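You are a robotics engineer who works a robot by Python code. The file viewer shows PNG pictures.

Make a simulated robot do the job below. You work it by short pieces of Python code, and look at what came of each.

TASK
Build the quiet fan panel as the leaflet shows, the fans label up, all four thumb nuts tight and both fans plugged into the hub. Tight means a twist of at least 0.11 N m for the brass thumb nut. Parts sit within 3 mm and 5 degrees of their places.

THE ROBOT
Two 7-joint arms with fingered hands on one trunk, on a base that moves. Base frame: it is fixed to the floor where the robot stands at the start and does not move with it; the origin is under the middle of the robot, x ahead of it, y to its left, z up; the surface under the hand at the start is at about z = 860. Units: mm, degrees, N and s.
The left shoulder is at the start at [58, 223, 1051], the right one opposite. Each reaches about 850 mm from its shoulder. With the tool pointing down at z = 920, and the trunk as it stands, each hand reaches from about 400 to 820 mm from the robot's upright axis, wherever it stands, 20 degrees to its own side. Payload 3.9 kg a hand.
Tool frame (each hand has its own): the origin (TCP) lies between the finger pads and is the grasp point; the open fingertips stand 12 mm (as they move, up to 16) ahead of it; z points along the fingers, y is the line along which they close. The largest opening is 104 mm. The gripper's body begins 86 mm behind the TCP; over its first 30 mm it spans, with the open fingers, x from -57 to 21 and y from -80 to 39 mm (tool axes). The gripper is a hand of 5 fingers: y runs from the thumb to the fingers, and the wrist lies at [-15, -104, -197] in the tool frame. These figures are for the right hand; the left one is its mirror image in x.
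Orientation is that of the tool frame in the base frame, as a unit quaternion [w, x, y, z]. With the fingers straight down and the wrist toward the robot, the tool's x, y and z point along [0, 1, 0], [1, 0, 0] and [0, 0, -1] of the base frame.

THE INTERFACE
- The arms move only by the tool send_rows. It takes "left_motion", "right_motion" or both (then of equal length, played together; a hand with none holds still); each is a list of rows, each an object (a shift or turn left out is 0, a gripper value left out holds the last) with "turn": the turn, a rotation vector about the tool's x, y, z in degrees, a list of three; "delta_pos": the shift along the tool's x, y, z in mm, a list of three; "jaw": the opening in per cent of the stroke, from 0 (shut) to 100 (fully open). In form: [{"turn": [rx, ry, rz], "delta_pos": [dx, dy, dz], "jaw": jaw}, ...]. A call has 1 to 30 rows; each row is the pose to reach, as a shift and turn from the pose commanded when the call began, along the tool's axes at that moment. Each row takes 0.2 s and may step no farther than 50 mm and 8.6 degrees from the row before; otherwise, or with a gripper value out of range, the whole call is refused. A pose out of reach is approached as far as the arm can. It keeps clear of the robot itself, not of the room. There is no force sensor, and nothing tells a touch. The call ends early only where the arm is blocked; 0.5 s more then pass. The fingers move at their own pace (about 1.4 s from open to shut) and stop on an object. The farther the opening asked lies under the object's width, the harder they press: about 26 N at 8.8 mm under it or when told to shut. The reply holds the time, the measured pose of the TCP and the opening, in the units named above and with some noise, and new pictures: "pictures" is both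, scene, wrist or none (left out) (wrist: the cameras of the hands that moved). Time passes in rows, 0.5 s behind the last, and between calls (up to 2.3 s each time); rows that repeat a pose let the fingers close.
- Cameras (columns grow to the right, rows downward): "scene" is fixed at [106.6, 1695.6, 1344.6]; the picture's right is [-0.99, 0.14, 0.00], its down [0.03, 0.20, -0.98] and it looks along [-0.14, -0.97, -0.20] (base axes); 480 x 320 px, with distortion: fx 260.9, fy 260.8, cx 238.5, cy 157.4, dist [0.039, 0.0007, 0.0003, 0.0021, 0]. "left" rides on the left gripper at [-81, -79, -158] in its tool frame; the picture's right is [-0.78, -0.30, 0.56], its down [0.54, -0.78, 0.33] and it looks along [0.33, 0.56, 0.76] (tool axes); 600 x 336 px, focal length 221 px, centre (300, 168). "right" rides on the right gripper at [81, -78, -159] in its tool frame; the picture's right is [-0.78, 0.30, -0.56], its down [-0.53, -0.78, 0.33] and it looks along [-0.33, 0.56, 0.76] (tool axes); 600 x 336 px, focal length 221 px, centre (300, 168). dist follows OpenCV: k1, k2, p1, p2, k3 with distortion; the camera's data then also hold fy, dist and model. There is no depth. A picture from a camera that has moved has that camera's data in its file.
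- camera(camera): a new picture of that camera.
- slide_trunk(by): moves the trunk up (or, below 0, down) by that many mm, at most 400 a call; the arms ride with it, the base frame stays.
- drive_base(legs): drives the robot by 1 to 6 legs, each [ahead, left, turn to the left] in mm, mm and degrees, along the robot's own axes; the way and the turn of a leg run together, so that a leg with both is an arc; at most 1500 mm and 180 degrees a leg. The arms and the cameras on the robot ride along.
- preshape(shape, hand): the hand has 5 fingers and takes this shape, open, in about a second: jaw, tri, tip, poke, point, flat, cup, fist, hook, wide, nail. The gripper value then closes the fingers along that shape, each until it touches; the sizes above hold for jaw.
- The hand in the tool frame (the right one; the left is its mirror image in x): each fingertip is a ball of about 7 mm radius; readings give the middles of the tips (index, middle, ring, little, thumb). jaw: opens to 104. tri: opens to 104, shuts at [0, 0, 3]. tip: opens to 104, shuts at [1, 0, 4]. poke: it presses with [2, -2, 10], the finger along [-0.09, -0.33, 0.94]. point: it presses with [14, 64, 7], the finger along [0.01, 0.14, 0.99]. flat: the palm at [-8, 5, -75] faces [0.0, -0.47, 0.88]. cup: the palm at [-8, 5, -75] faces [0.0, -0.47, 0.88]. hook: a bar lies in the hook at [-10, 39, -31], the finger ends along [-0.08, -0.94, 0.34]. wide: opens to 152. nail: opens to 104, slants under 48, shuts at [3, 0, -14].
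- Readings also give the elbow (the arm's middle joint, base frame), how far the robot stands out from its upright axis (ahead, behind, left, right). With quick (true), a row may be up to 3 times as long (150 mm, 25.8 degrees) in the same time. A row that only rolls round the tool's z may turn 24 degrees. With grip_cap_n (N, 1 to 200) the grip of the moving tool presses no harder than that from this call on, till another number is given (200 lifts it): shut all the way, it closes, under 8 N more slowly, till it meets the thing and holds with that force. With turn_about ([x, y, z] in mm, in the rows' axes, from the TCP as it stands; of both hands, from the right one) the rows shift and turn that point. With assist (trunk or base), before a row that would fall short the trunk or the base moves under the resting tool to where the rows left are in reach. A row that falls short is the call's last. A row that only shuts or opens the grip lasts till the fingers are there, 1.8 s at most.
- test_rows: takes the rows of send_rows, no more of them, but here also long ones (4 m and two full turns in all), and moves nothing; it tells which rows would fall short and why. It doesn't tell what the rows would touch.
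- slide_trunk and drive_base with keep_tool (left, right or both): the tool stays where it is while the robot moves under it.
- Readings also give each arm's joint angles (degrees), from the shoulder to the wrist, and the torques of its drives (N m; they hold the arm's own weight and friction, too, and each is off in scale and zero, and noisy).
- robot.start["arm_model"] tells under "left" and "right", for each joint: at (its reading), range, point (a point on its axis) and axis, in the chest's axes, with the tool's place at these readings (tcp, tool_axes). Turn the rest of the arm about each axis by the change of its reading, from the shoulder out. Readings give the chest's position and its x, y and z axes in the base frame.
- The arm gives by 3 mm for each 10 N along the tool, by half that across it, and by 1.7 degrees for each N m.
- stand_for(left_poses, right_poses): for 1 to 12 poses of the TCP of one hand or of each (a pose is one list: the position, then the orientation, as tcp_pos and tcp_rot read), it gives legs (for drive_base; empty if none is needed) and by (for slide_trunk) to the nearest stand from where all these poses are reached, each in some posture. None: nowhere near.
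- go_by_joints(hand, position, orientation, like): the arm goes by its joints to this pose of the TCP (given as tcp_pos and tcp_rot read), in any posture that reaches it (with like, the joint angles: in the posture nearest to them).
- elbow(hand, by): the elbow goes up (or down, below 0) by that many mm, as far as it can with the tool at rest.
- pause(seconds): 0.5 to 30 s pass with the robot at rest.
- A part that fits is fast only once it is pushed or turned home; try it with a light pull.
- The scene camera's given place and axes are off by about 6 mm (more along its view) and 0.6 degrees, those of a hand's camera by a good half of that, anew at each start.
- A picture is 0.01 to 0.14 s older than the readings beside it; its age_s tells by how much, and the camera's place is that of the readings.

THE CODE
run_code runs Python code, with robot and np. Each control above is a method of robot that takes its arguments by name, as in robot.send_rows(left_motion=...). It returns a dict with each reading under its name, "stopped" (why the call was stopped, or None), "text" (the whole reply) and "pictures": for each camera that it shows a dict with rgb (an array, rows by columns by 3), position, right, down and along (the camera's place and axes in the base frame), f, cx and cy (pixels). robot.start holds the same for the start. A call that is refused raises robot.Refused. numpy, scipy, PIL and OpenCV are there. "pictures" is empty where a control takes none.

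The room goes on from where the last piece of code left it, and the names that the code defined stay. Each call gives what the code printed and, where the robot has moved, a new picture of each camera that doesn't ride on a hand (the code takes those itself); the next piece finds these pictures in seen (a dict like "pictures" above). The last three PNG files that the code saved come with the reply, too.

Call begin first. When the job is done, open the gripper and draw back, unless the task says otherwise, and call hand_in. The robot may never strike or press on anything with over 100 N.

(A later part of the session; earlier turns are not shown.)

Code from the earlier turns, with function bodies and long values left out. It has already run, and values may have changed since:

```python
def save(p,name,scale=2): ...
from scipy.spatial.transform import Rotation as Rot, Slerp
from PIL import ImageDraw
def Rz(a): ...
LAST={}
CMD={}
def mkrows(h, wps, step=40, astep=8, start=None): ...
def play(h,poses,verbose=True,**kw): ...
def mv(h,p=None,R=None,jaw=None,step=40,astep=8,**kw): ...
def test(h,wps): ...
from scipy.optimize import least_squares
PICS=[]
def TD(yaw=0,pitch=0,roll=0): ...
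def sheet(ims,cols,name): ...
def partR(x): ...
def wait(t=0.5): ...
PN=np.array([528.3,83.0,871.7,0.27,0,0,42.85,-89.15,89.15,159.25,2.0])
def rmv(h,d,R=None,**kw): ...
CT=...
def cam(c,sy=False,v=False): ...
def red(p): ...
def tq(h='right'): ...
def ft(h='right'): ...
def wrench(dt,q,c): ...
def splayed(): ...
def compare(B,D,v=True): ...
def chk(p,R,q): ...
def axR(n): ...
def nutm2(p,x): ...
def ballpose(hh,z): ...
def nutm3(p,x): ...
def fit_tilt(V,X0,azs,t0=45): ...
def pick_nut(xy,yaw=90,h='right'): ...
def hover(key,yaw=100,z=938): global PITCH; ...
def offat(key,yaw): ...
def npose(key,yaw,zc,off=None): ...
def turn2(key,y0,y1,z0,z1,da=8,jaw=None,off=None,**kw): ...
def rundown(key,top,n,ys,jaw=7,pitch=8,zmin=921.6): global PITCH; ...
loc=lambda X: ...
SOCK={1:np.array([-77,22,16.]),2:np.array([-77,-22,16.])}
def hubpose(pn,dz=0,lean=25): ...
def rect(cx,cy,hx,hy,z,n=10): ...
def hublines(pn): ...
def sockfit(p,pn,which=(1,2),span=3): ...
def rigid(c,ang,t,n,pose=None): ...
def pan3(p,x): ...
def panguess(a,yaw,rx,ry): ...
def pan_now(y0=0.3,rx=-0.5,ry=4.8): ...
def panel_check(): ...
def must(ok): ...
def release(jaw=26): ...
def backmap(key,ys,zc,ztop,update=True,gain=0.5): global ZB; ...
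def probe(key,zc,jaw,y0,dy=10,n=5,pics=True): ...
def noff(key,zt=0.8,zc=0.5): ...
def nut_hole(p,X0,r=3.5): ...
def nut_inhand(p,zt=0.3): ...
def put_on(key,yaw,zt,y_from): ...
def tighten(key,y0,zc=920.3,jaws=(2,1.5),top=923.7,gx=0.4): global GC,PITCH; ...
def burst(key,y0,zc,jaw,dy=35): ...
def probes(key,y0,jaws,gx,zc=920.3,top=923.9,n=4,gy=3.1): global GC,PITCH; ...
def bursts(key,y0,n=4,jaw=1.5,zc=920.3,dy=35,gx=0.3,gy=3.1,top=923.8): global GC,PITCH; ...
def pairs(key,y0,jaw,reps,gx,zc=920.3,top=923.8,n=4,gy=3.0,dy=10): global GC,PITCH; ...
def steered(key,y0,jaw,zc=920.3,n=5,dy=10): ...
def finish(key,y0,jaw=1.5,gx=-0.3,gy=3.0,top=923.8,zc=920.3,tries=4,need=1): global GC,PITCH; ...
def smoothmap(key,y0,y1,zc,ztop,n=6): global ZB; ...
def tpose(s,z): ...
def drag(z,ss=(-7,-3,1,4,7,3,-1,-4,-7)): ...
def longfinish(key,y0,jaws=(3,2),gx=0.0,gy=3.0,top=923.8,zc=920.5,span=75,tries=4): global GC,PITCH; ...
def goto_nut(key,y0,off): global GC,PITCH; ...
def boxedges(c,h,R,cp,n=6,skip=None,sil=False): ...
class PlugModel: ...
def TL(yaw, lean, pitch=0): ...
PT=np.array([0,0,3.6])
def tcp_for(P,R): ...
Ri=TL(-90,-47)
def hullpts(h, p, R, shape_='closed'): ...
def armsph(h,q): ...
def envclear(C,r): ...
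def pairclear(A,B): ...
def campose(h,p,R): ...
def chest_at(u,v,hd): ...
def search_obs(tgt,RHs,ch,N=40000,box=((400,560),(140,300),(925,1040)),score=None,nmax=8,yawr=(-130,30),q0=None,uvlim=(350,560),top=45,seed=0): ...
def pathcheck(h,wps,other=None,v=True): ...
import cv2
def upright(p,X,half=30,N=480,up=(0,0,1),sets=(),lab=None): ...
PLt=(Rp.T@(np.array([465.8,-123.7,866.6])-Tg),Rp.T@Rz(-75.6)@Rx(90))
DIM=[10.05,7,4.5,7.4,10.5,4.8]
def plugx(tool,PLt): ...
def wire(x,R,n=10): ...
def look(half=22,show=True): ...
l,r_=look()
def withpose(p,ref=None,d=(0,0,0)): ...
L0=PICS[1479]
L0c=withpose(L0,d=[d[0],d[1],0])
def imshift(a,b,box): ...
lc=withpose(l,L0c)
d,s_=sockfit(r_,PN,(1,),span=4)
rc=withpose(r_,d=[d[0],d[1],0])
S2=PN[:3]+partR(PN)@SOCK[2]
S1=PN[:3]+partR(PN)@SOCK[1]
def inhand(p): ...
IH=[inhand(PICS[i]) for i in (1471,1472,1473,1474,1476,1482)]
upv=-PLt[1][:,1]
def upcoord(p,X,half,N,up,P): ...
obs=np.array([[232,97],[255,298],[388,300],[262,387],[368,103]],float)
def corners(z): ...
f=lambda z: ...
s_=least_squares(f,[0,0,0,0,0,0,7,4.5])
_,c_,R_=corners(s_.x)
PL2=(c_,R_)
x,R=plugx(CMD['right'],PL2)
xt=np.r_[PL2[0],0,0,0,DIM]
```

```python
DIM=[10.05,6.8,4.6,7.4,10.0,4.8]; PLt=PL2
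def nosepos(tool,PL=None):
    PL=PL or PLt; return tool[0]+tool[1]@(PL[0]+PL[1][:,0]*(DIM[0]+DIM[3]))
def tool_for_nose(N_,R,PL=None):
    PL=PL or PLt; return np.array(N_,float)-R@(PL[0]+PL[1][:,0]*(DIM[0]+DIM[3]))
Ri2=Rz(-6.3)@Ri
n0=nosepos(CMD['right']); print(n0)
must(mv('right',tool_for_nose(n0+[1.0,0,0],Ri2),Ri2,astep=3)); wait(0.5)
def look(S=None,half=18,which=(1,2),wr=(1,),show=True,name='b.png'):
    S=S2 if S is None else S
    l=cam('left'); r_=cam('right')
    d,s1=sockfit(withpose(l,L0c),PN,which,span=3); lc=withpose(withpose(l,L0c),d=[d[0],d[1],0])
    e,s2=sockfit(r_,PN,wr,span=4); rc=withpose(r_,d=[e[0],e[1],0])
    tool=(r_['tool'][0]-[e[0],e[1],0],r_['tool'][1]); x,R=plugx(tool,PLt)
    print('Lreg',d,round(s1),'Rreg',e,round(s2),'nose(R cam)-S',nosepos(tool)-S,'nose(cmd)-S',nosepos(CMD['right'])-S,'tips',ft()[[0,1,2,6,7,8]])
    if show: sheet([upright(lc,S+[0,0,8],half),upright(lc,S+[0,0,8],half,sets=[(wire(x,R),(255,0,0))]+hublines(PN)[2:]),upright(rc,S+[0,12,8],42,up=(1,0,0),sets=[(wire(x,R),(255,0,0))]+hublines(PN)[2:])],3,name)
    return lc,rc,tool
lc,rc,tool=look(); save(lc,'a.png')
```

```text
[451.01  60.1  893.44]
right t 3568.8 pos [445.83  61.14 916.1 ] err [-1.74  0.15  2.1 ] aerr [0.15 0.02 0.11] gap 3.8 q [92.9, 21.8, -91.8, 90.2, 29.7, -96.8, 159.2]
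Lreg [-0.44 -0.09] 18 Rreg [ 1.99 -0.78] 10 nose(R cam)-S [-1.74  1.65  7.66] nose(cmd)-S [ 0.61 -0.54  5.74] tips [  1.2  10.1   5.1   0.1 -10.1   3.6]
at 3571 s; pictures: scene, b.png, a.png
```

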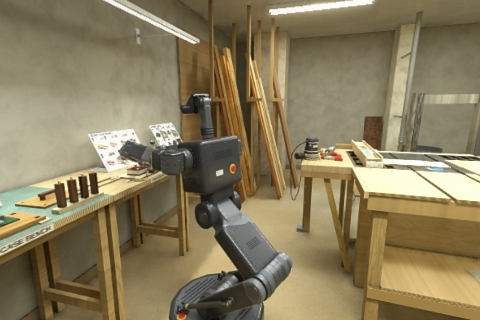

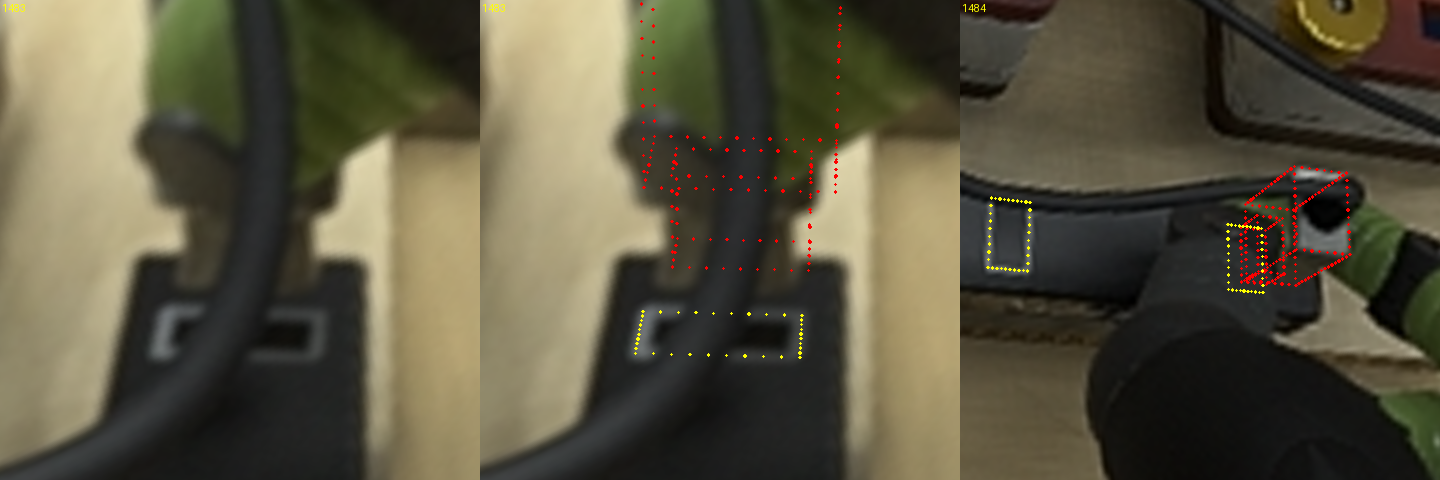

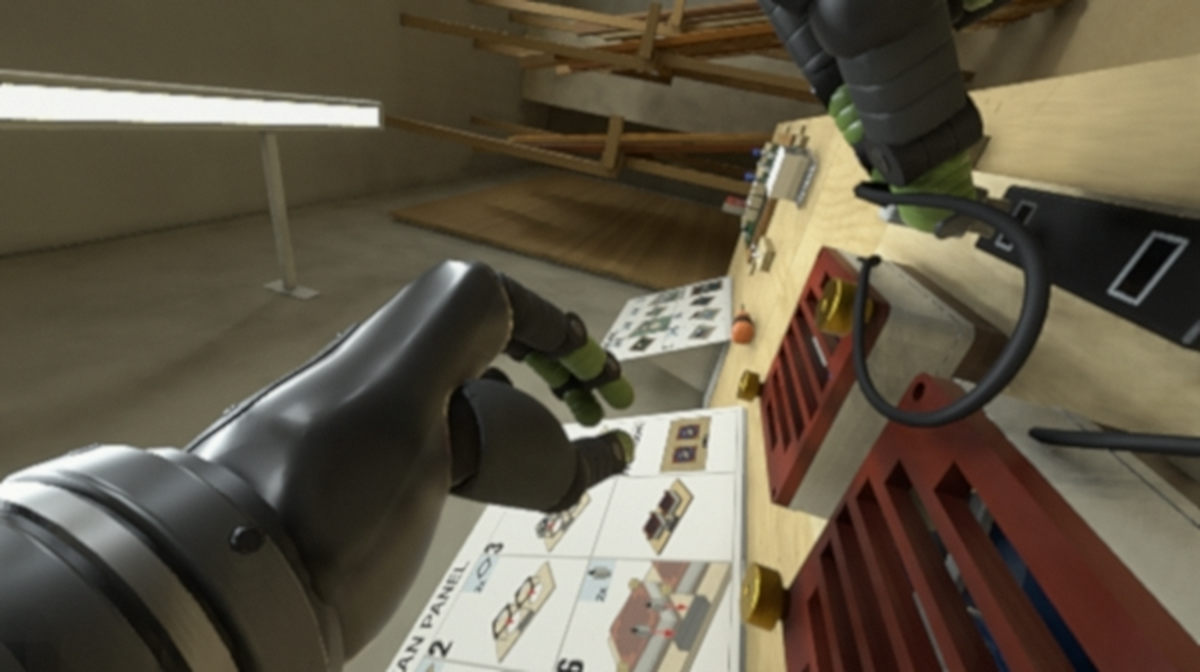

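```python
must(rmv('right',[0.75,-0.6,-4.0],step=2)); wait(0.5); lc,rc,tool=look(); t0=tq(); print(t0)
```

```text
right t 3575.1 pos [448.01  60.73 912.8 ] err [-0.31  0.33  2.8 ] aerr [ 0.01 -0.11  0.18] gap 3.8 q [92.5, 21.6, -91.9, 89.7, 29.3, -96.3, 159.3]
Lreg [-0.45 -0.09] 14 Rreg [1.1  0.47] 10 nose(R cam)-S [0.3  0.88 2.58] nose(cmd)-S [ 1.36 -1.14  1.74] tips [  1.2  10.1   5.1   0.1 -10.1   3.6]
[17.49 -0.11  6.82  1.74 -1.09 -0.08 -0.16]
at 3578 s; pictures: scene, b.png
```

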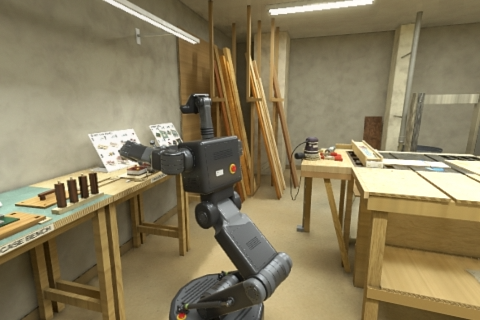

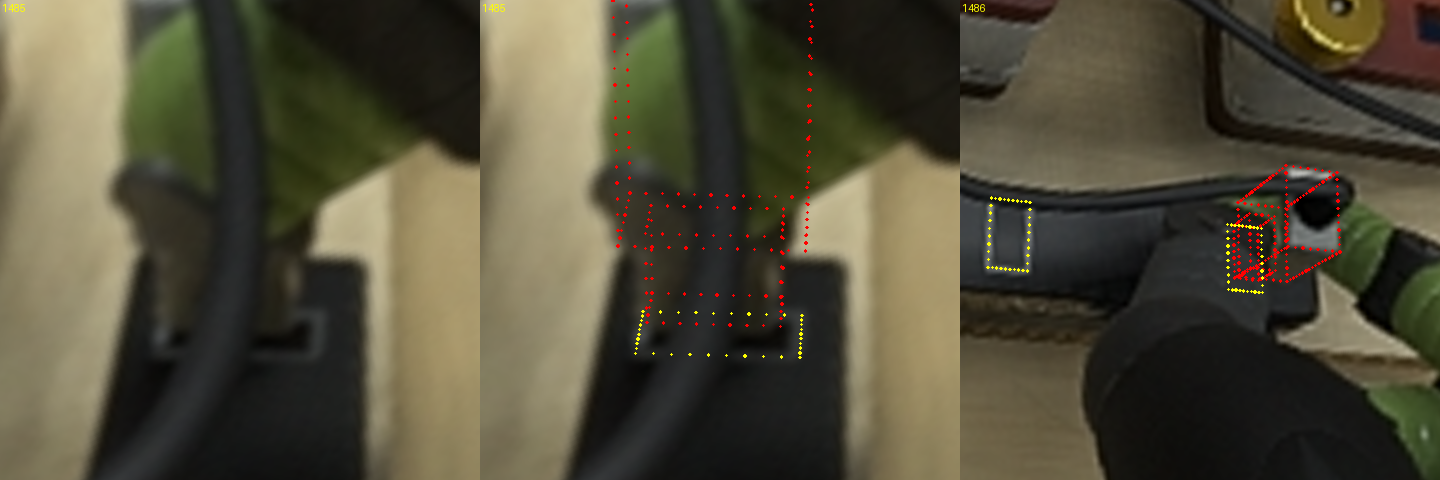

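```python
must(rmv('right',[-0.8,-0.3,0],step=2)); wait(0.5); lc,rc,tool=look(); t0=tq(); print(t0)
```

```text
right t 3581.0 pos [447.1  60.3 912.1] err [-0.42  0.21  2.1 ] aerr [ 0.01 -0.11  0.18] gap 3.8 q [92.5, 21.8, -91.9, 90.0, 29.2, -96.4, 159.4]
Lreg [-0.42 -0.03] 16 Rreg [ 0.95 -0.42] 11 nose(R cam)-S [-1.38  0.83  3.73] nose(cmd)-S [ 0.56 -1.44  1.74] tips [  1.2  10.1   5.1   0.1 -10.1   3.6]
[17.52 -0.26  6.86  1.75 -1.08 -0.05 -0.12]
at 3584 s; pictures: scene, b.png
```

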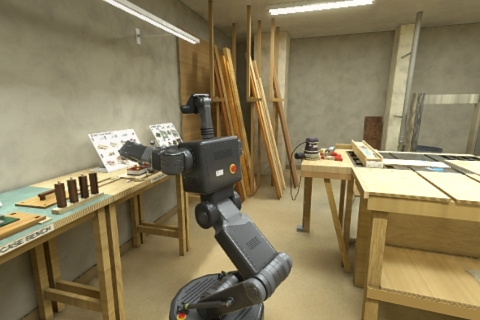

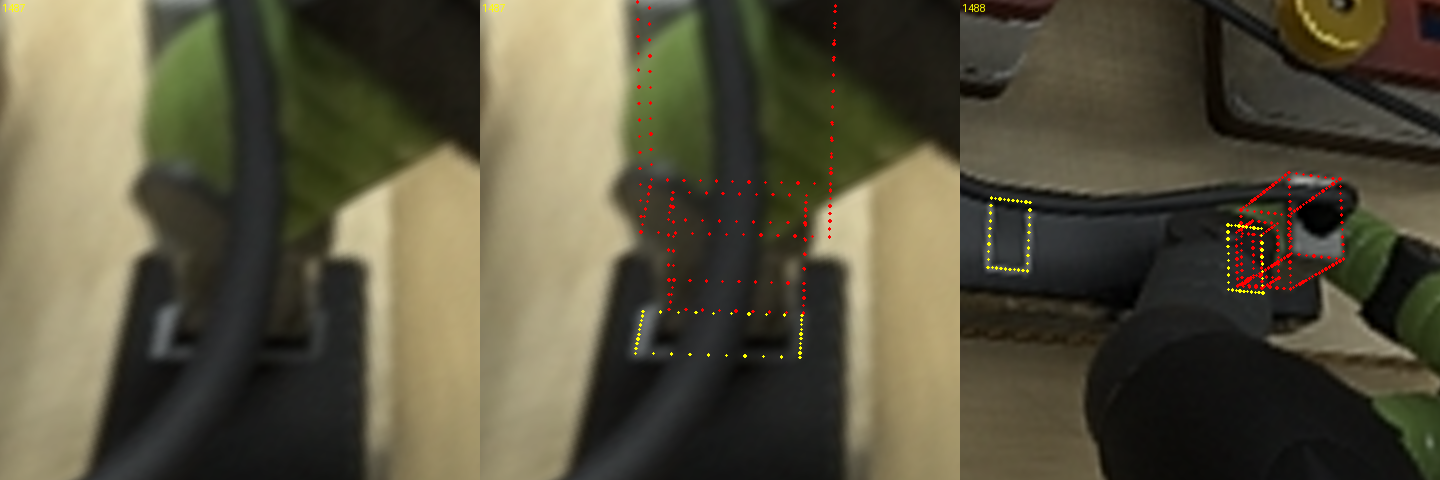

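```python
def force(t0): 
    q=np.array(LAST['right_joint angles'],float); W=wrench(tq()-t0,q,PT); return CMD['right'][1]@W[:3]
must(rmv('right',[0,0.1,-3.5],step=1)); wait(0.5); lc,rc,tool=look(); print(tq(),force(t0))
```

```text
right t 3587.6 pos [447.26  60.93 908.9 ] err [-0.27  0.73  2.4 ] aerr [ 0.03 -0.21  0.19] gap 3.9 q [92.2, 21.7, -91.9, 89.8, 29.0, -96.2, 159.5]
Lreg [-0.3  -0.15] 15 Rreg [ 1.65 -0.08] 12 nose(R cam)-S [-0.85  0.77  1.19] nose(cmd)-S [ 0.56 -1.34 -1.76] tips [  1.2  10.1   5.1   0.9 -10.    2.6]
[15.98 -0.19  6.12  2.22 -0.6   0.01 -0.18] [-0.81  0.61 -2.07]
at 3588 s; pictures: scene, b.png
```

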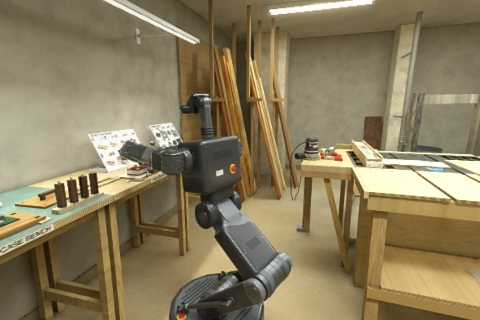

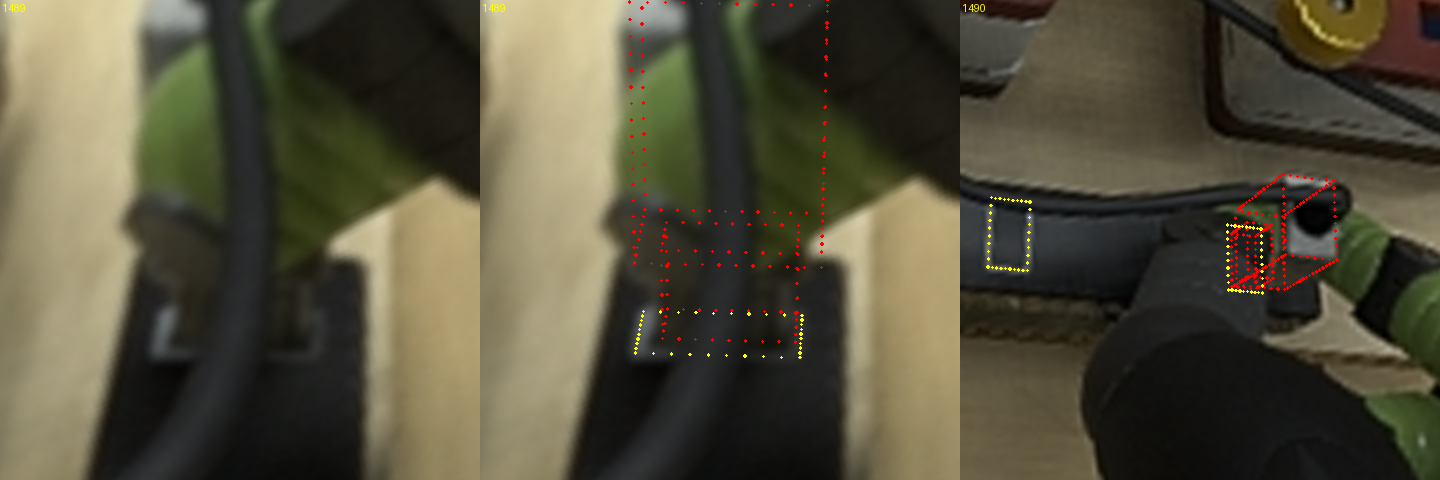

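```python
must(rmv('right',[0,0,-3],step=1)); wait(0.5); lc,rc,tool=look(); print(tq(),force(t0))
```

```text
right t 3589.3 pos [447.33  60.52 907.3 ] err [-0.19  0.33  3.8 ] aerr [-0.09 -0.13  0.13] gap 3.0 q [91.9, 21.8, -92.0, 89.8, 28.6, -96.2, 159.7]
Lreg [-0.07 -0.11] 15 Rreg [ 1.71 -1.87] 11 nose(R cam)-S [-0.97  0.54 -0.89] nose(cmd)-S [ 0.56 -1.34 -4.76] tips [  1.1   8.8   3.7   0.9 -10.    2.6]
[14.67 -0.76  5.24  2.28 -0.13  0.12 -0.33] [-0.8   0.98 -4.42]
at 3590 s; pictures: scene, b.png
```

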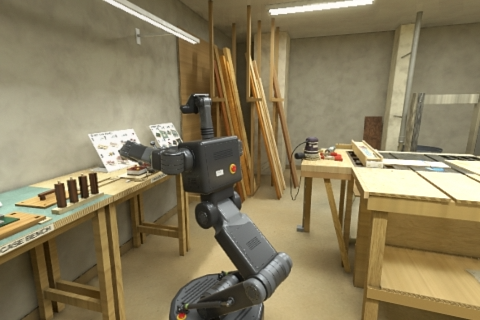

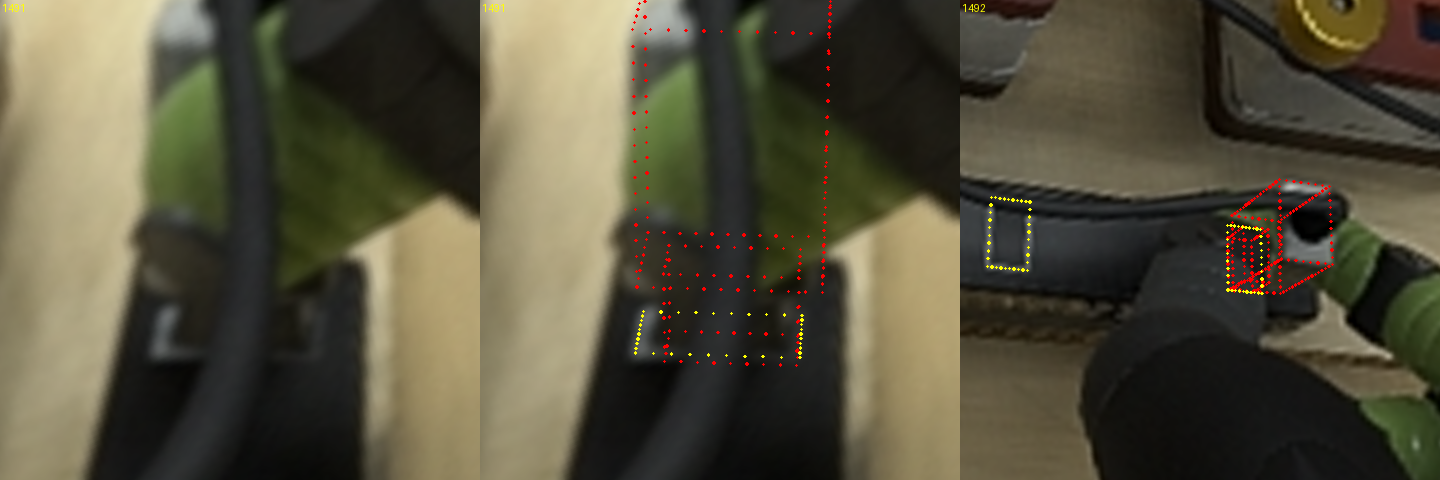

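```python
def look2(S=None,refs=[]):
    S=S2 if S is None else S
    lc,rc,tool=look(S,show=False); print('force',force(t0))
    sheet([upright(p,S+[0,0,14],24) for p in (refs[-2:]+[lc])],3,'b.png'); return lc
LS=[withpose(PICS[1487],lc),lc]
must(rmv('right',[0.7,0,-3],step=1)); wait(0.5); LS.append(look2(refs=LS))
```

```text
right t 3590.7 pos [445.96  60.87 906.6 ] err [-2.26  0.68  6.1 ] aerr [-0.06 -0.28  0.12] gap 3.3 q [91.6, 21.7, -92.0, 89.6, 28.3, -96.0, 159.8]
Lreg [ 0.07 -0.08] 14 Rreg [ 0.11 -0.6 ] 11 nose(R cam)-S [-0.57  0.46 -2.62] nose(cmd)-S [ 1.26 -1.34 -7.76] tips [  1.1   8.8   3.7   0.9 -10.    2.6]
force [ 0.33  0.79 -7.49]
at 3591 s; pictures: scene, b.png
```

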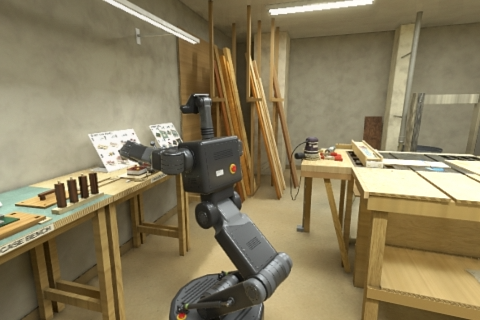

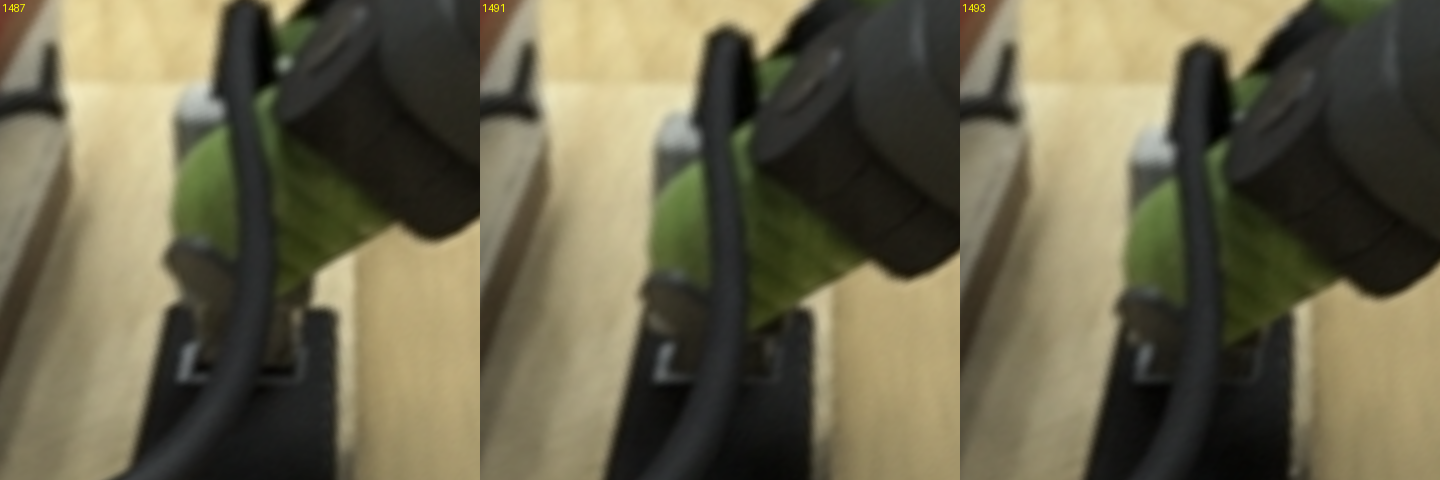

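```python
must(rmv('right',[0,0,-3],step=1)); wait(0.5); LS.append(look2(refs=LS))
```

```text
right t 3592.3 pos [447.72  61.59 902.9 ] err [-0.5   1.39  5.4 ] aerr [-0.06 -0.28  0.12] gap 3.8 q [91.3, 21.7, -92.1, 89.5, 28.1, -95.8, 159.9]
Lreg [-0.06  0.29] 11 Rreg [ 1.85 -0.39] 9 nose(R cam)-S [-0.87  0.65 -5.82] nose(cmd)-S [  1.26  -1.34 -10.76] tips [  1.1   8.8   3.7   0.9 -10.    2.6]
force [-0.49  1.16 -6.22]
at 3593 s; pictures: scene, b.png
```

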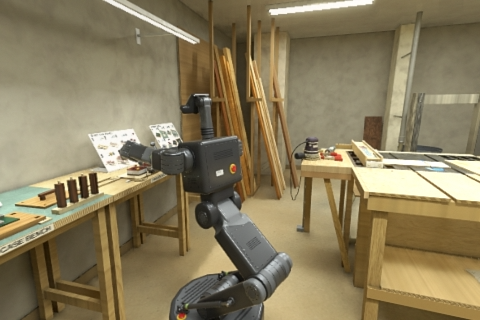

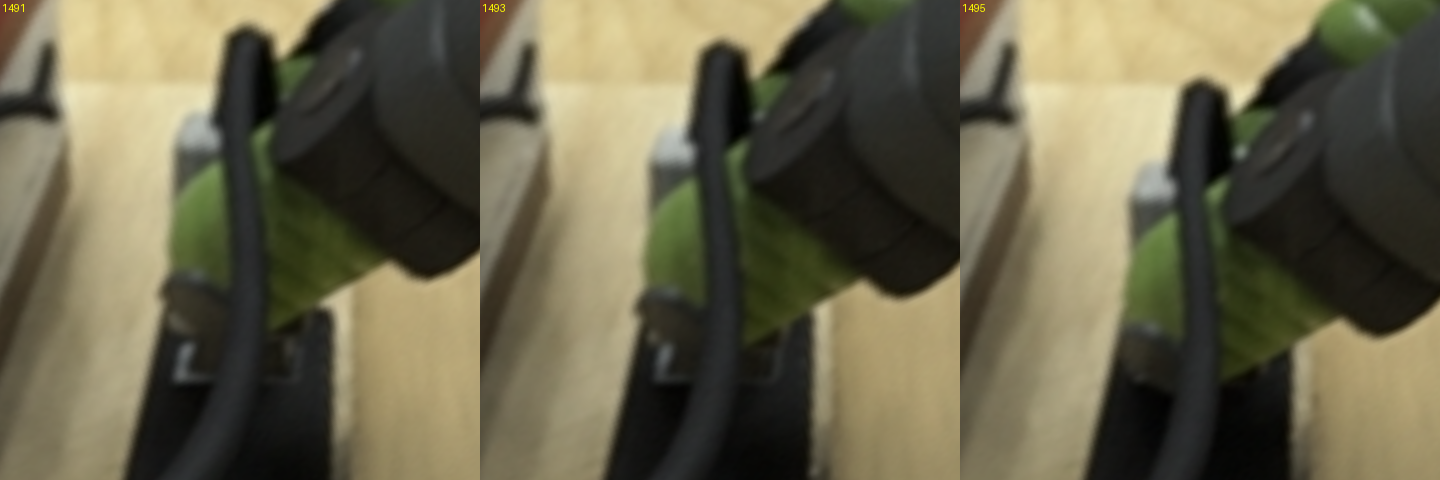

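```python
must(rmv('right',[0,0,-3],step=1)); wait(0.5); LS.append(look2(refs=LS))
```

```text
right t 3593.5 pos [447.27  59.94 901.7 ] err [-0.95 -0.25  7.2 ] aerr [-0.05 -0.38  0.13] gap 3.8 q [91.1, 21.6, -92.1, 89.4, 27.8, -95.8, 160.1]
Lreg [0.27 0.02] 10 Rreg [-4.02 -0.29] 9 nose(R cam)-S [ 4.74  0.95 -5.57] nose(cmd)-S [  1.26  -1.34 -13.76] tips [  1.1   8.8   3.7   0.9 -10.    2.6]
force [ -0.12   1.16 -10.37]
at 3594 s; pictures: scene, b.png
```

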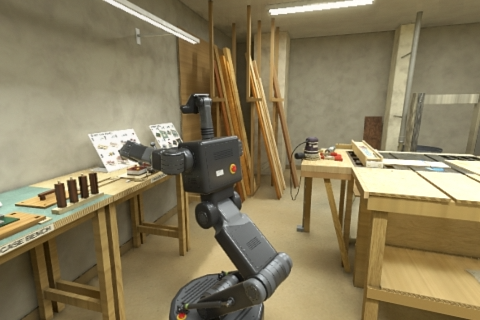

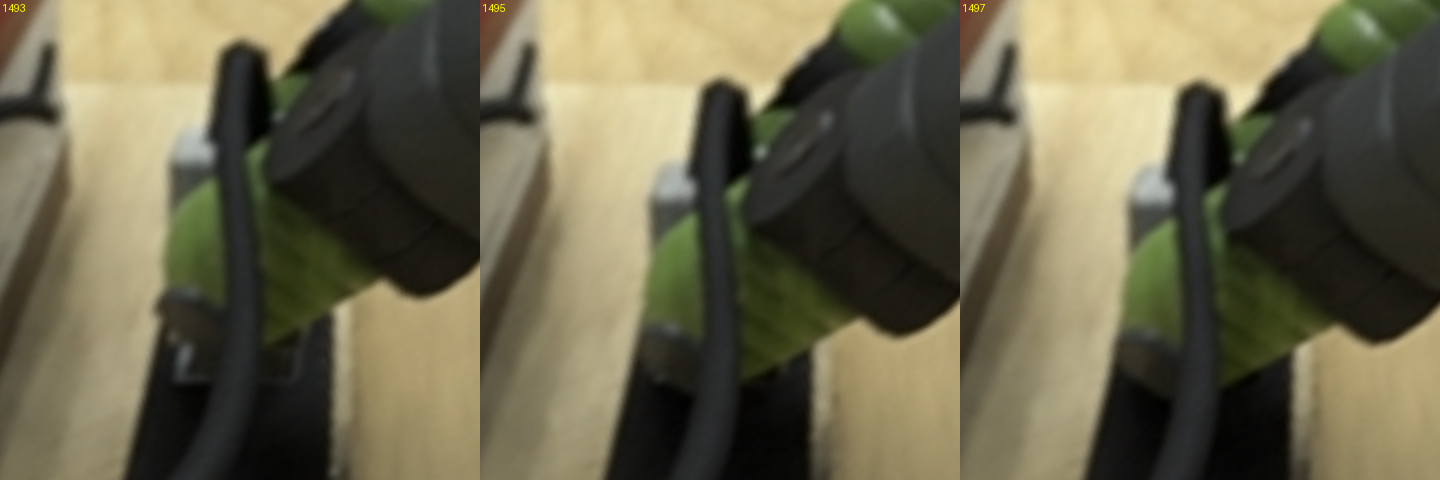

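```python
must(rmv('right',[0,0,-3],step=1)); wait(0.5); LS.append(look2(refs=LS))
must(rmv('right',[0,0,8],step=2)); wait(0.5); LS.append(look2(refs=LS))
must(rmv('right',[0,0,2.5],step=1)); wait(0.5); LS.append(look2(refs=LS))
```

```text
right t 3594.9 pos [447.72  59.93 901.1 ] err [-0.5  -0.26  9.6 ] aerr [-0.01 -0.63  0.12] gap 3.9 q [90.9, 21.6, -92.1, 89.3, 27.5, -95.6, 160.2]
Lreg [ 0.5  -0.04] 10 Rreg [ 0.77 -0.64] 8 nose(R cam)-S [-0.33  0.42 -8.12] nose(cmd)-S [  1.26  -1.34 -16.76] tips [  1.1   8.8   3.7   0.9 -10.    2.6]
force [  0.45   0.92 -14.13]
right t 3596.4 pos [447.61  60.65 902.5 ] err [-0.62  0.46  3.  ] aerr [ 0.06 -0.1   0.07] gap 3.8 q [91.6, 21.6, -92.8, 89.3, 28.6, -95.5, 160.3]
Lreg [-0.35  0.68] 10 Rreg [2.54 0.26] 10 nose(R cam)-S [-0.8   0.71 -5.89] nose(cmd)-S [ 1.26 -1.34 -8.76] tips [  1.1   8.8   3.7   0.9 -10.    2.6]
force [-0.18  1.2  -2.9 ]
right t 3598.0 pos [447.15  60.44 904.8 ] err [-1.07  0.24  2.8 ] aerr [ 0.03 -0.21  0.19] gap 2.8 q [91.8, 21.6, -92.5, 89.5, 28.8, -95.7, 160.0]
Lreg [-0.63  0.17] 8 Rreg [ 1.79 -0.93] 15 nose(R cam)-S [-0.58  1.16 -2.68] nose(cmd)-S [ 1.26 -1.34 -6.26] tips [  1.1   8.8   3.7  -1.5 -11.5   3.6]
force [-1.27 -0.61 -0.48]
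at 3599 s; pictures: scene, b.png
```

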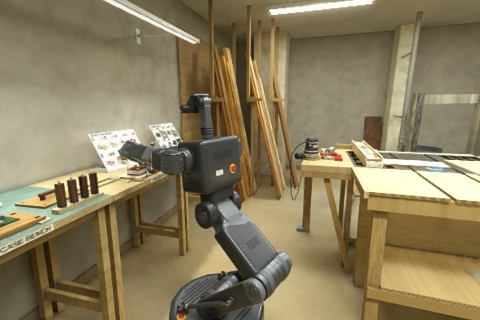

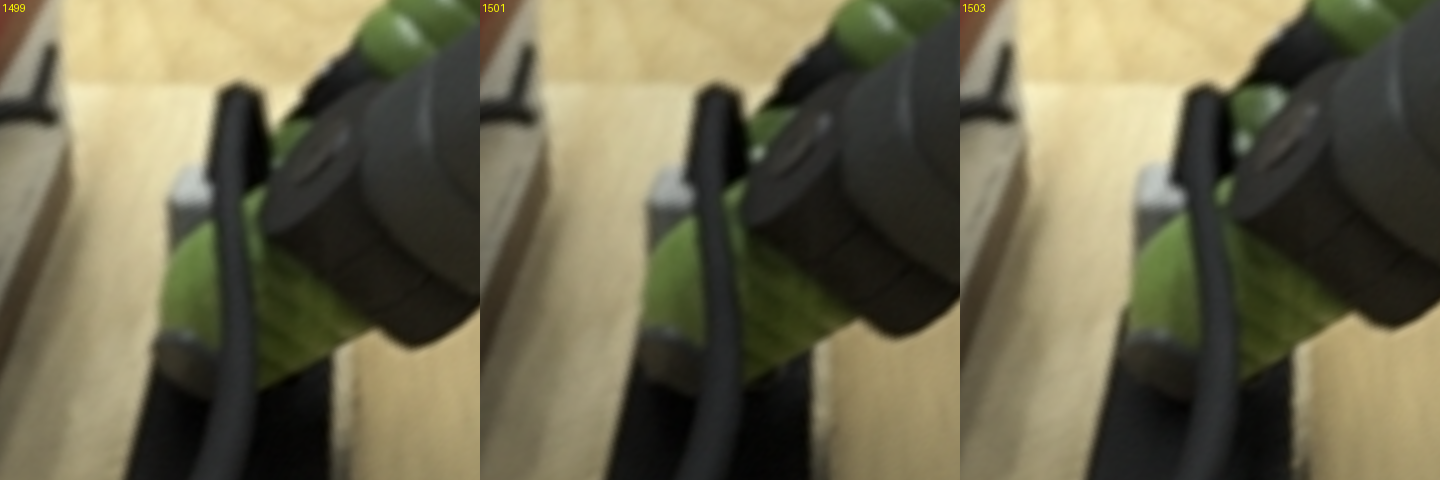

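```python
def look2(S=None,refs=[]):
    S=S2 if S is None else S
    l=cam('left'); lc=withpose(l,L0c,d=[-0.3,0,0]); print('force',force(t0),'tips',ft()[[0,1,2,6,7,8]])
    sheet([upright(p,S+[0,0,14],24) for p in (refs[-2:]+[lc])],3,'b.png'); return lc
LS=[withpose(p,L0c,d=[-0.3,0,0]) for p in LS]
must(rmv('right',[0.5,0,2.5],step=1)); wait(0.5); LS.append(look2(refs=LS)); sheet([upright(p,S2+[0,0,14],24) for p in LS[-3:]],3,'a.png')
must(rmv('right',[0,0,-5],step=1)); wait(0.5); LS.append(look2(refs=LS))
must(mv('right',jaw=20)); wait(0.5); LS.append(look2(refs=LS))
```

```text
right t 3599.3 pos [447.55  60.29 905.2 ] err [-1.17  0.1   0.7 ] aerr [-0.01  0.04  0.19] gap 2.8 q [91.8, 21.5, -92.4, 89.3, 28.9, -95.7, 159.8]
force [-0.1  -0.25  2.68] tips [  1.1   8.8   3.7  -2.1 -10.1   3.7]
right t 3601.3 pos [448.25  59.51 903.2 ] err [-0.48 -0.68  3.7 ] aerr [-0.06 -0.28  0.12] gap 2.5 q [91.5, 21.5, -92.4, 89.1, 28.4, -95.5, 160.0]
force [ 1.4  -0.54 -4.08] tips [ 3.7  8.4  5.2 -1.5 -9.5  2.1]
right t 3603.1 pos [448.78  60.97 900.6 ] err [0.06 0.78 1.1 ] aerr [-0.01  0.04  0.19] gap 23.2 q [91.4, 21.4, -92.5, 89.1, 28.4, -95.5, 160.0]
force [-0.76  0.42  0.1 ] tips [ -1.   17.5   4.3   0.3 -19.9   3.3]
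at 3604 s; pictures: scene, a.png, b.png
```

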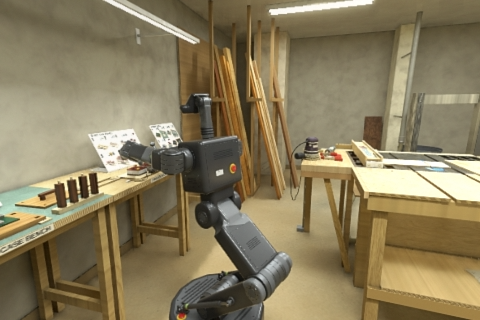

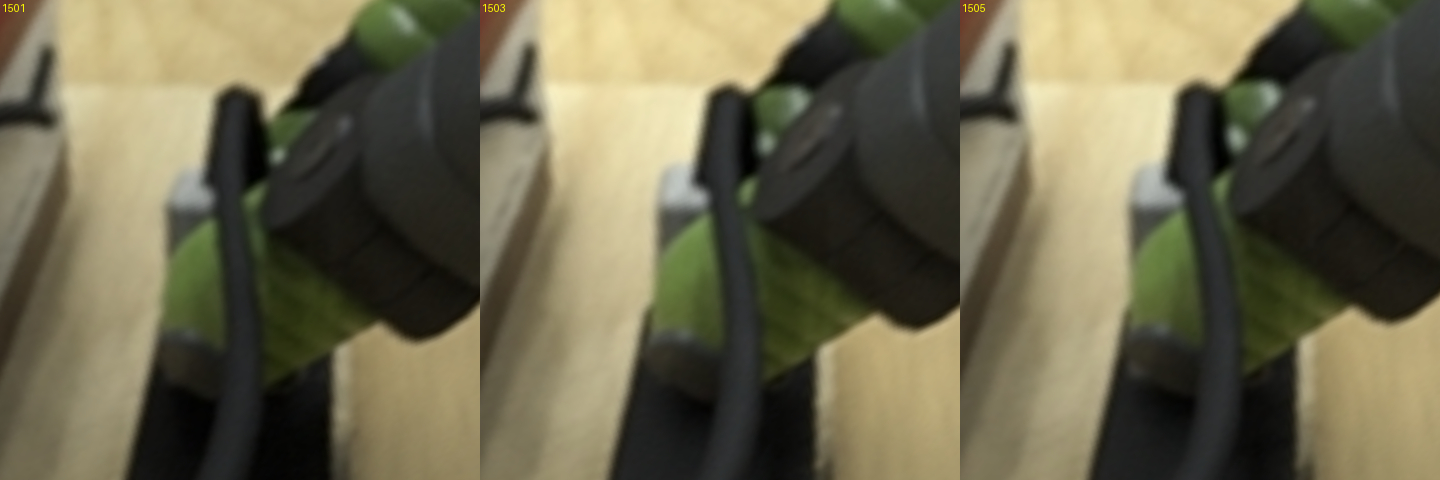

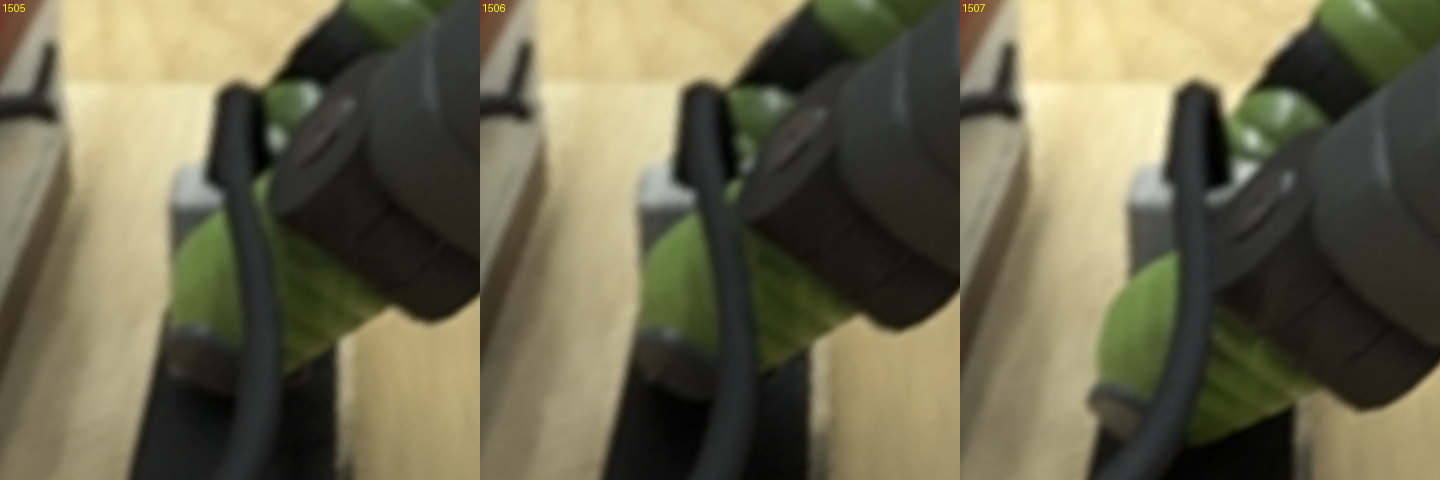

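```python
must(rmv('right',[-28,0,6],step=8)); l=cam('left'); 
must(rmv('right',[-25,-10,35],step=15)); l2=cam('left'); r_=cam('right')
sheet([upright(withpose(p,L0c,d=[-0.3,0,0]),S2+[0,0,14],24) for p in (l,l2)]+[upright(r_,S2+[0,0,10],40,up=(1,0,0))],3,'b.png'); save(l2,'a.png'); save(r_,'c.png')
```

```text
right t 3604.9 pos [420.13  58.76 907.2 ] err [-0.59 -1.43  1.7 ] aerr [-0.07 -0.23  0.14] gap 23.2 q [92.2, 25.0, -92.7, 96.8, 29.2, -99.1, 162.0]
right t 3606.0 pos [395.08  50.72 941.9 ] err [-0.64  0.53  1.4 ] aerr [0.09 0.06 0.24] gap 23.2 q [94.5, 29.4, -89.8, 103.8, 31.5, -103.2, 160.2]
at 3606 s; pictures: scene, b.png, a.png, c.png
```

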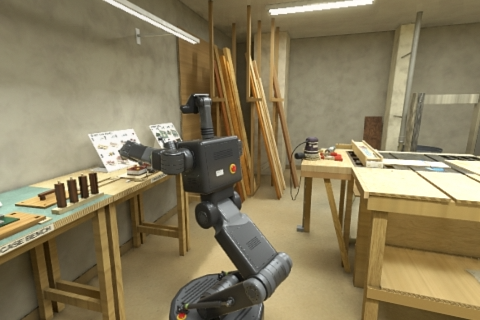

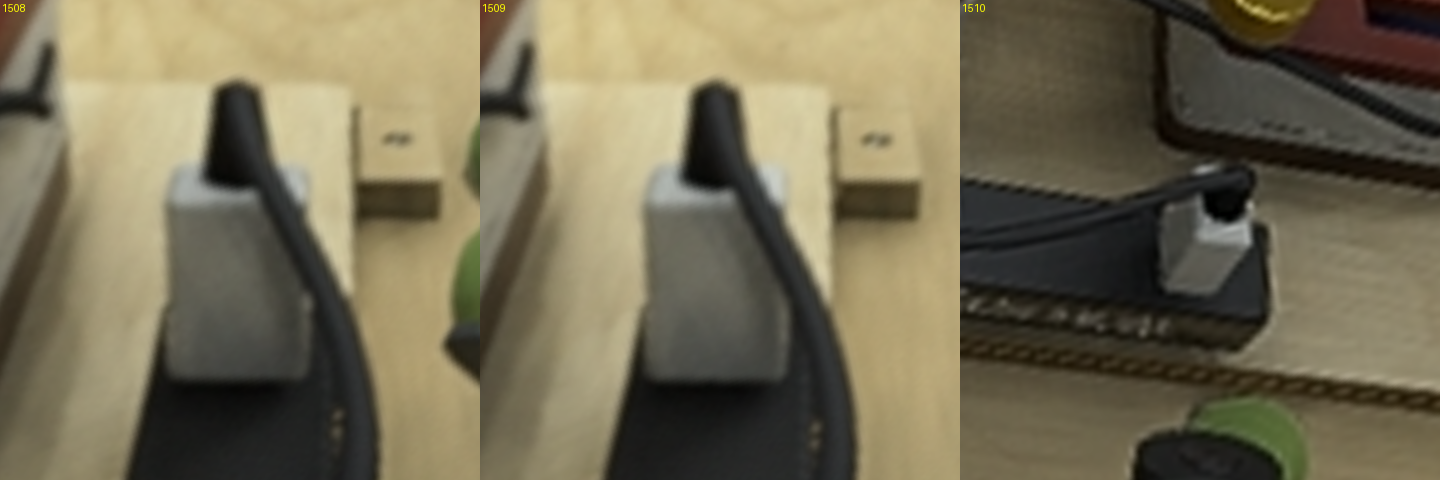

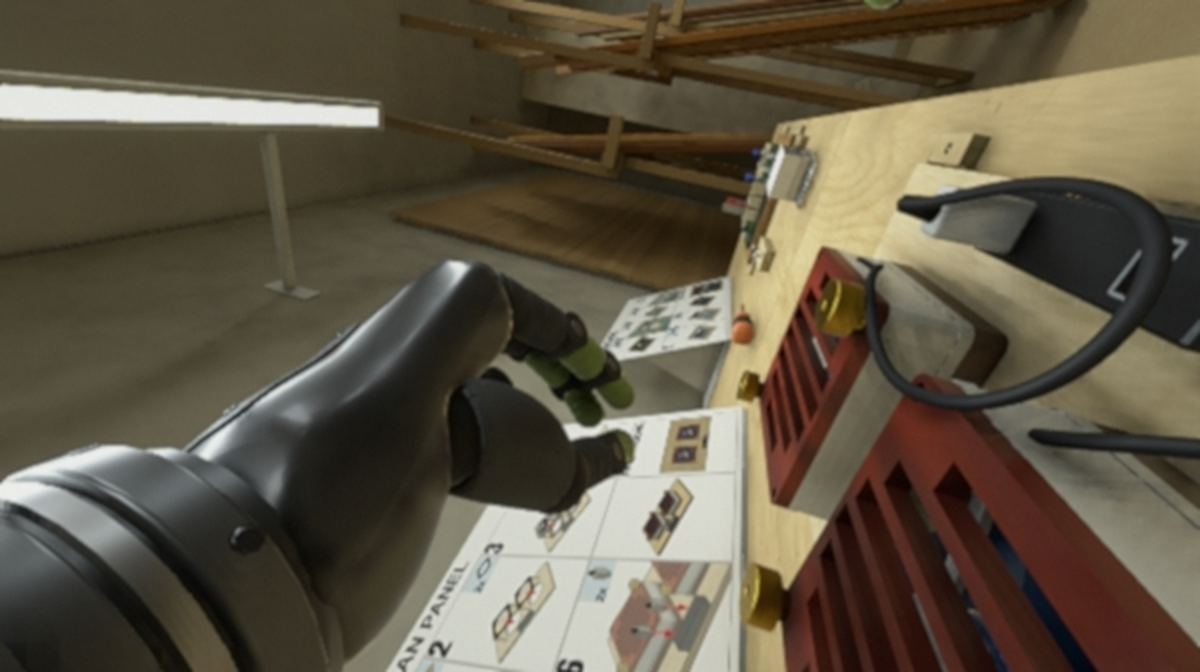

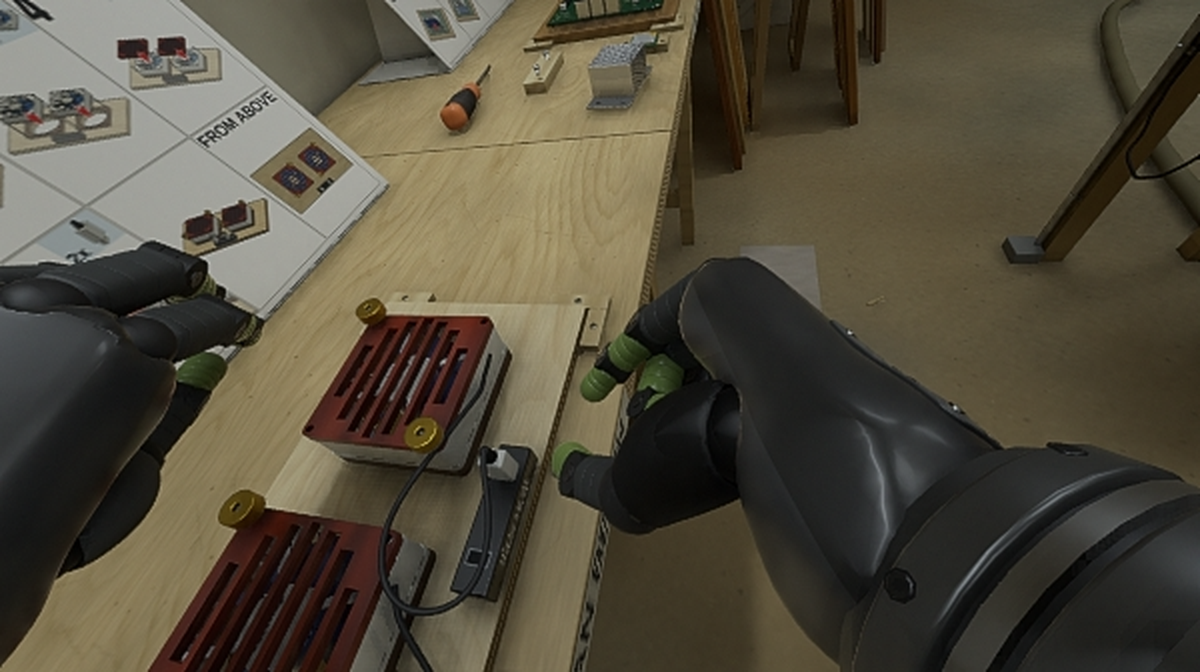

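```python
must(mv('left',CMD['left'][0]+[-10,130,50],step=30))
Rl=TD(-100,45,20); cpw=np.array([380,400,1030.]); pl=cpw-Rl@CT['left'][0]
qR=np.array(LAST['right_joint angles'],float)
def rightsph():
    A=[hullpts('right',*CMD['right']),armsph('right',np.array(LAST['right_joint angles'],float))]; return np.vstack([a for a,b in A]),np.concatenate([b for a,b in A])
def leftsph():
    A=[hullpts('left',*CMD['left']),armsph('left',np.array(LAST['left_joint angles'],float))]; return np.vstack([a for a,b in A]),np.concatenate([b for a,b in A])
m=pathcheck('left',[(pl,Rl,None)],rightsph()); print(pl)
if m.min()>15:
    must(mv('left',pl,Rl,step=30,astep=6)); l=cam('left',v=True); save(l,'a.png')
```

```text
left t 3608.1 pos [ 553.8   186.19 1036.5 ] err [-0.11 -0.4   0.16] aerr [ 0.2  -0.   -0.05] gap 3.9 q [112.7, 28.0, -119.8, 67.4, 45.5, 27.1, 22.8]
ik err 0.0 env hand/arm, other hand/arm [ 43.  29. 124. 225.] q [ 109.   41. -113.   81.   26.   27.   57.]
[484.54 238.4  998.88]
left t 3609.8 pos [ 485.45  237.18 1000.8 ] err [ 0.91 -1.22  1.92] aerr [-0.19  0.2   0.05] gap 3.9 q [117.6, 36.9, -128.1, 81.8, 46.8, 31.7, 43.4]
pic 1511 tool [484.66 238.52 999.87] -cmd [0.12 0.11 0.98] [-0.14  0.27 -0.04]
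at 3610 s; pictures: scene, a.png
```

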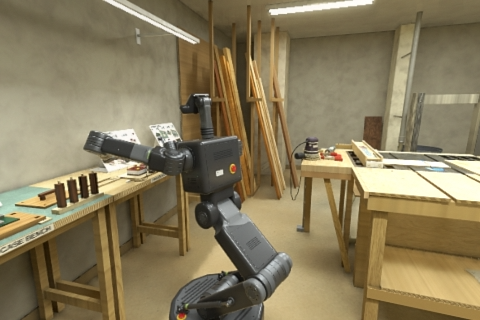

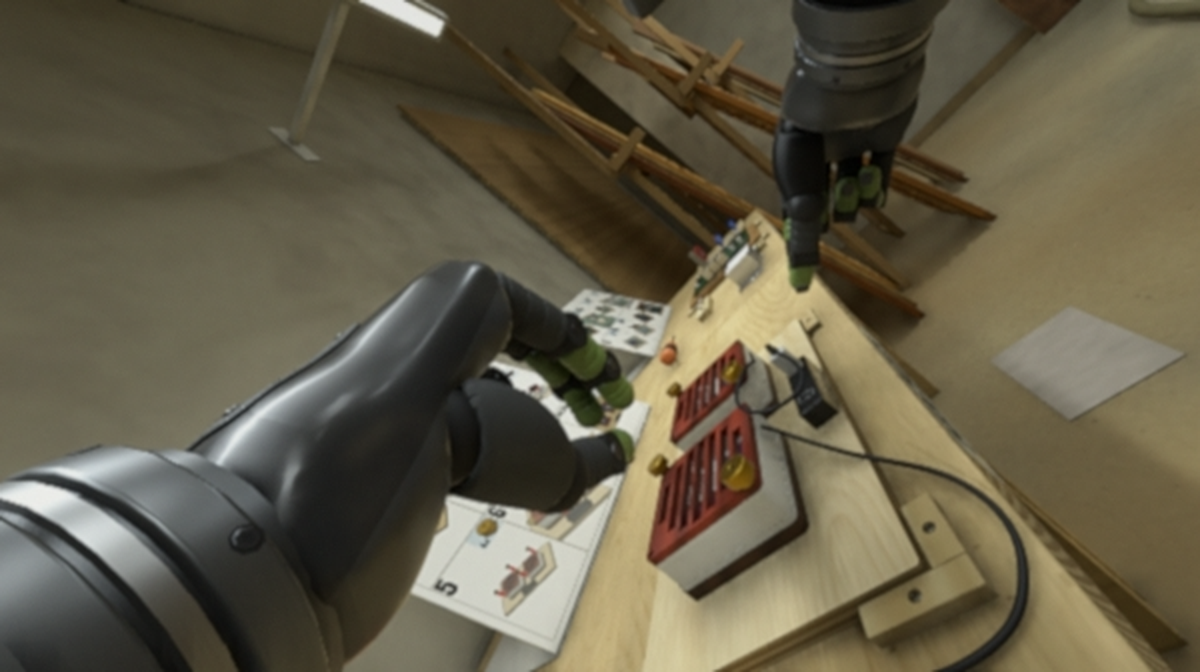

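```python
lA=l; tA=(CMD['right'][0].copy(),CMD['right'][1].copy())
wp=[([400,40,975],TL(-60,-25),None),([410,90,965],TD(0),None)]
m=pathcheck('right',wp,leftsph()); print(test('right',wp))
must(m.min()>15); must(play('right',mkrows('right',wp,30,7))); lB=cam('left'); tB=cam('right')['tool']; save(lB,'a.png')
def chain(P,r,n=3):
    P=np.array(P,float); r=np.array(r,float); t=np.linspace(0,len(P)-1,n*(len(P)-1)+1)
    return np.stack([np.interp(t,range(len(P)),P[:,k]) for k in range(3)],1),np.interp(t,range(len(P)),r)
def fine(h,p,R,half=18):
    o=half-18
    L=[chain([(0,17+o,4),(2,30+o*.8,-12),(7,42+o*.5,-35),(14,22,-80)],[7,8,9,12]),
       chain([(-6,22,-82),(-8,30,-40),(-9,10,-33),(-9,-4.5,-47)],[12,9,8,7]),
       chain([(-25,20,-85),(-25,27,-45),(-25,7,-38),(-24.5,-7,-54.6)],[12,9,8,7]),
       chain([(-45,15,-90),(-42,18,-55),(-39,2,-48),(-36,-9,-61)],[12,9,8,7]),
       chain([(0,-19-o,3),(0,-32-o*.8,-22),(0,-45-o*.4,-55),(0,-45,-95)],[8,10,15,20]),
       chain([(-15,0,-100),(-15,-45,-130),(-15,-104,-197)],[36,40,45],2),
       chain([(30,-85,-170),(81,-78,-159)],[22,26],2)]
    C=np.vstack([a for a,b in L]); r=np.concatenate([b for a,b in L])
    if h=='left': C[:,0]*=-1
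    return C@R.T+p,r
def drawsph(p,S,X,half,up,N=700):
    im=upright(p,X,half,N,up); d=ImageDraw.Draw(im); uv=upcoord(p,np.array(X,float),half,N,up,S[0]); D=np.linalg.norm(X-p['position'])
    for (a,b),c,r in zip(uv,*S):
        rr=r*D/np.linalg.norm(c-p['position'])*N/2/half; d.ellipse([a-rr,b-rr,a+rr,b+rr],outline=(255,0,0))
    return im
sheet([drawsph(p,fine('right',*t),t[0]+t[1]@[0,0,-70],110,-t[1][:,2]) for p,t in((lA,tA),(lB,tB))],2,'b.png')
```

```text
ik err 0.1 env hand/arm, other hand/arm [ 55. 201. 107. 164.] q [100.  32. -81.  85.  71. -70.  35.]
every row is in reach
right fingertips at the last pose, as now bent (base frame): [[425.0, -99.0, 963.0], [401.0, -97.0, 1014.0], [392.0, -111.0, 1022.0], [386.0, -120.0, 1029.0], [392.0, -83.0, 964.0]]
right t 3613.8 pos [409.78  89.24 967.  ] err [-0.22 -0.76  2.  ] aerr [-0.03 -0.25  0.25] gap 23.2 q [106.0, 32.7, -88.8, 85.9, 75.5, -65.4, 36.9]
at 3614 s; pictures: scene, a.png, b.png
```

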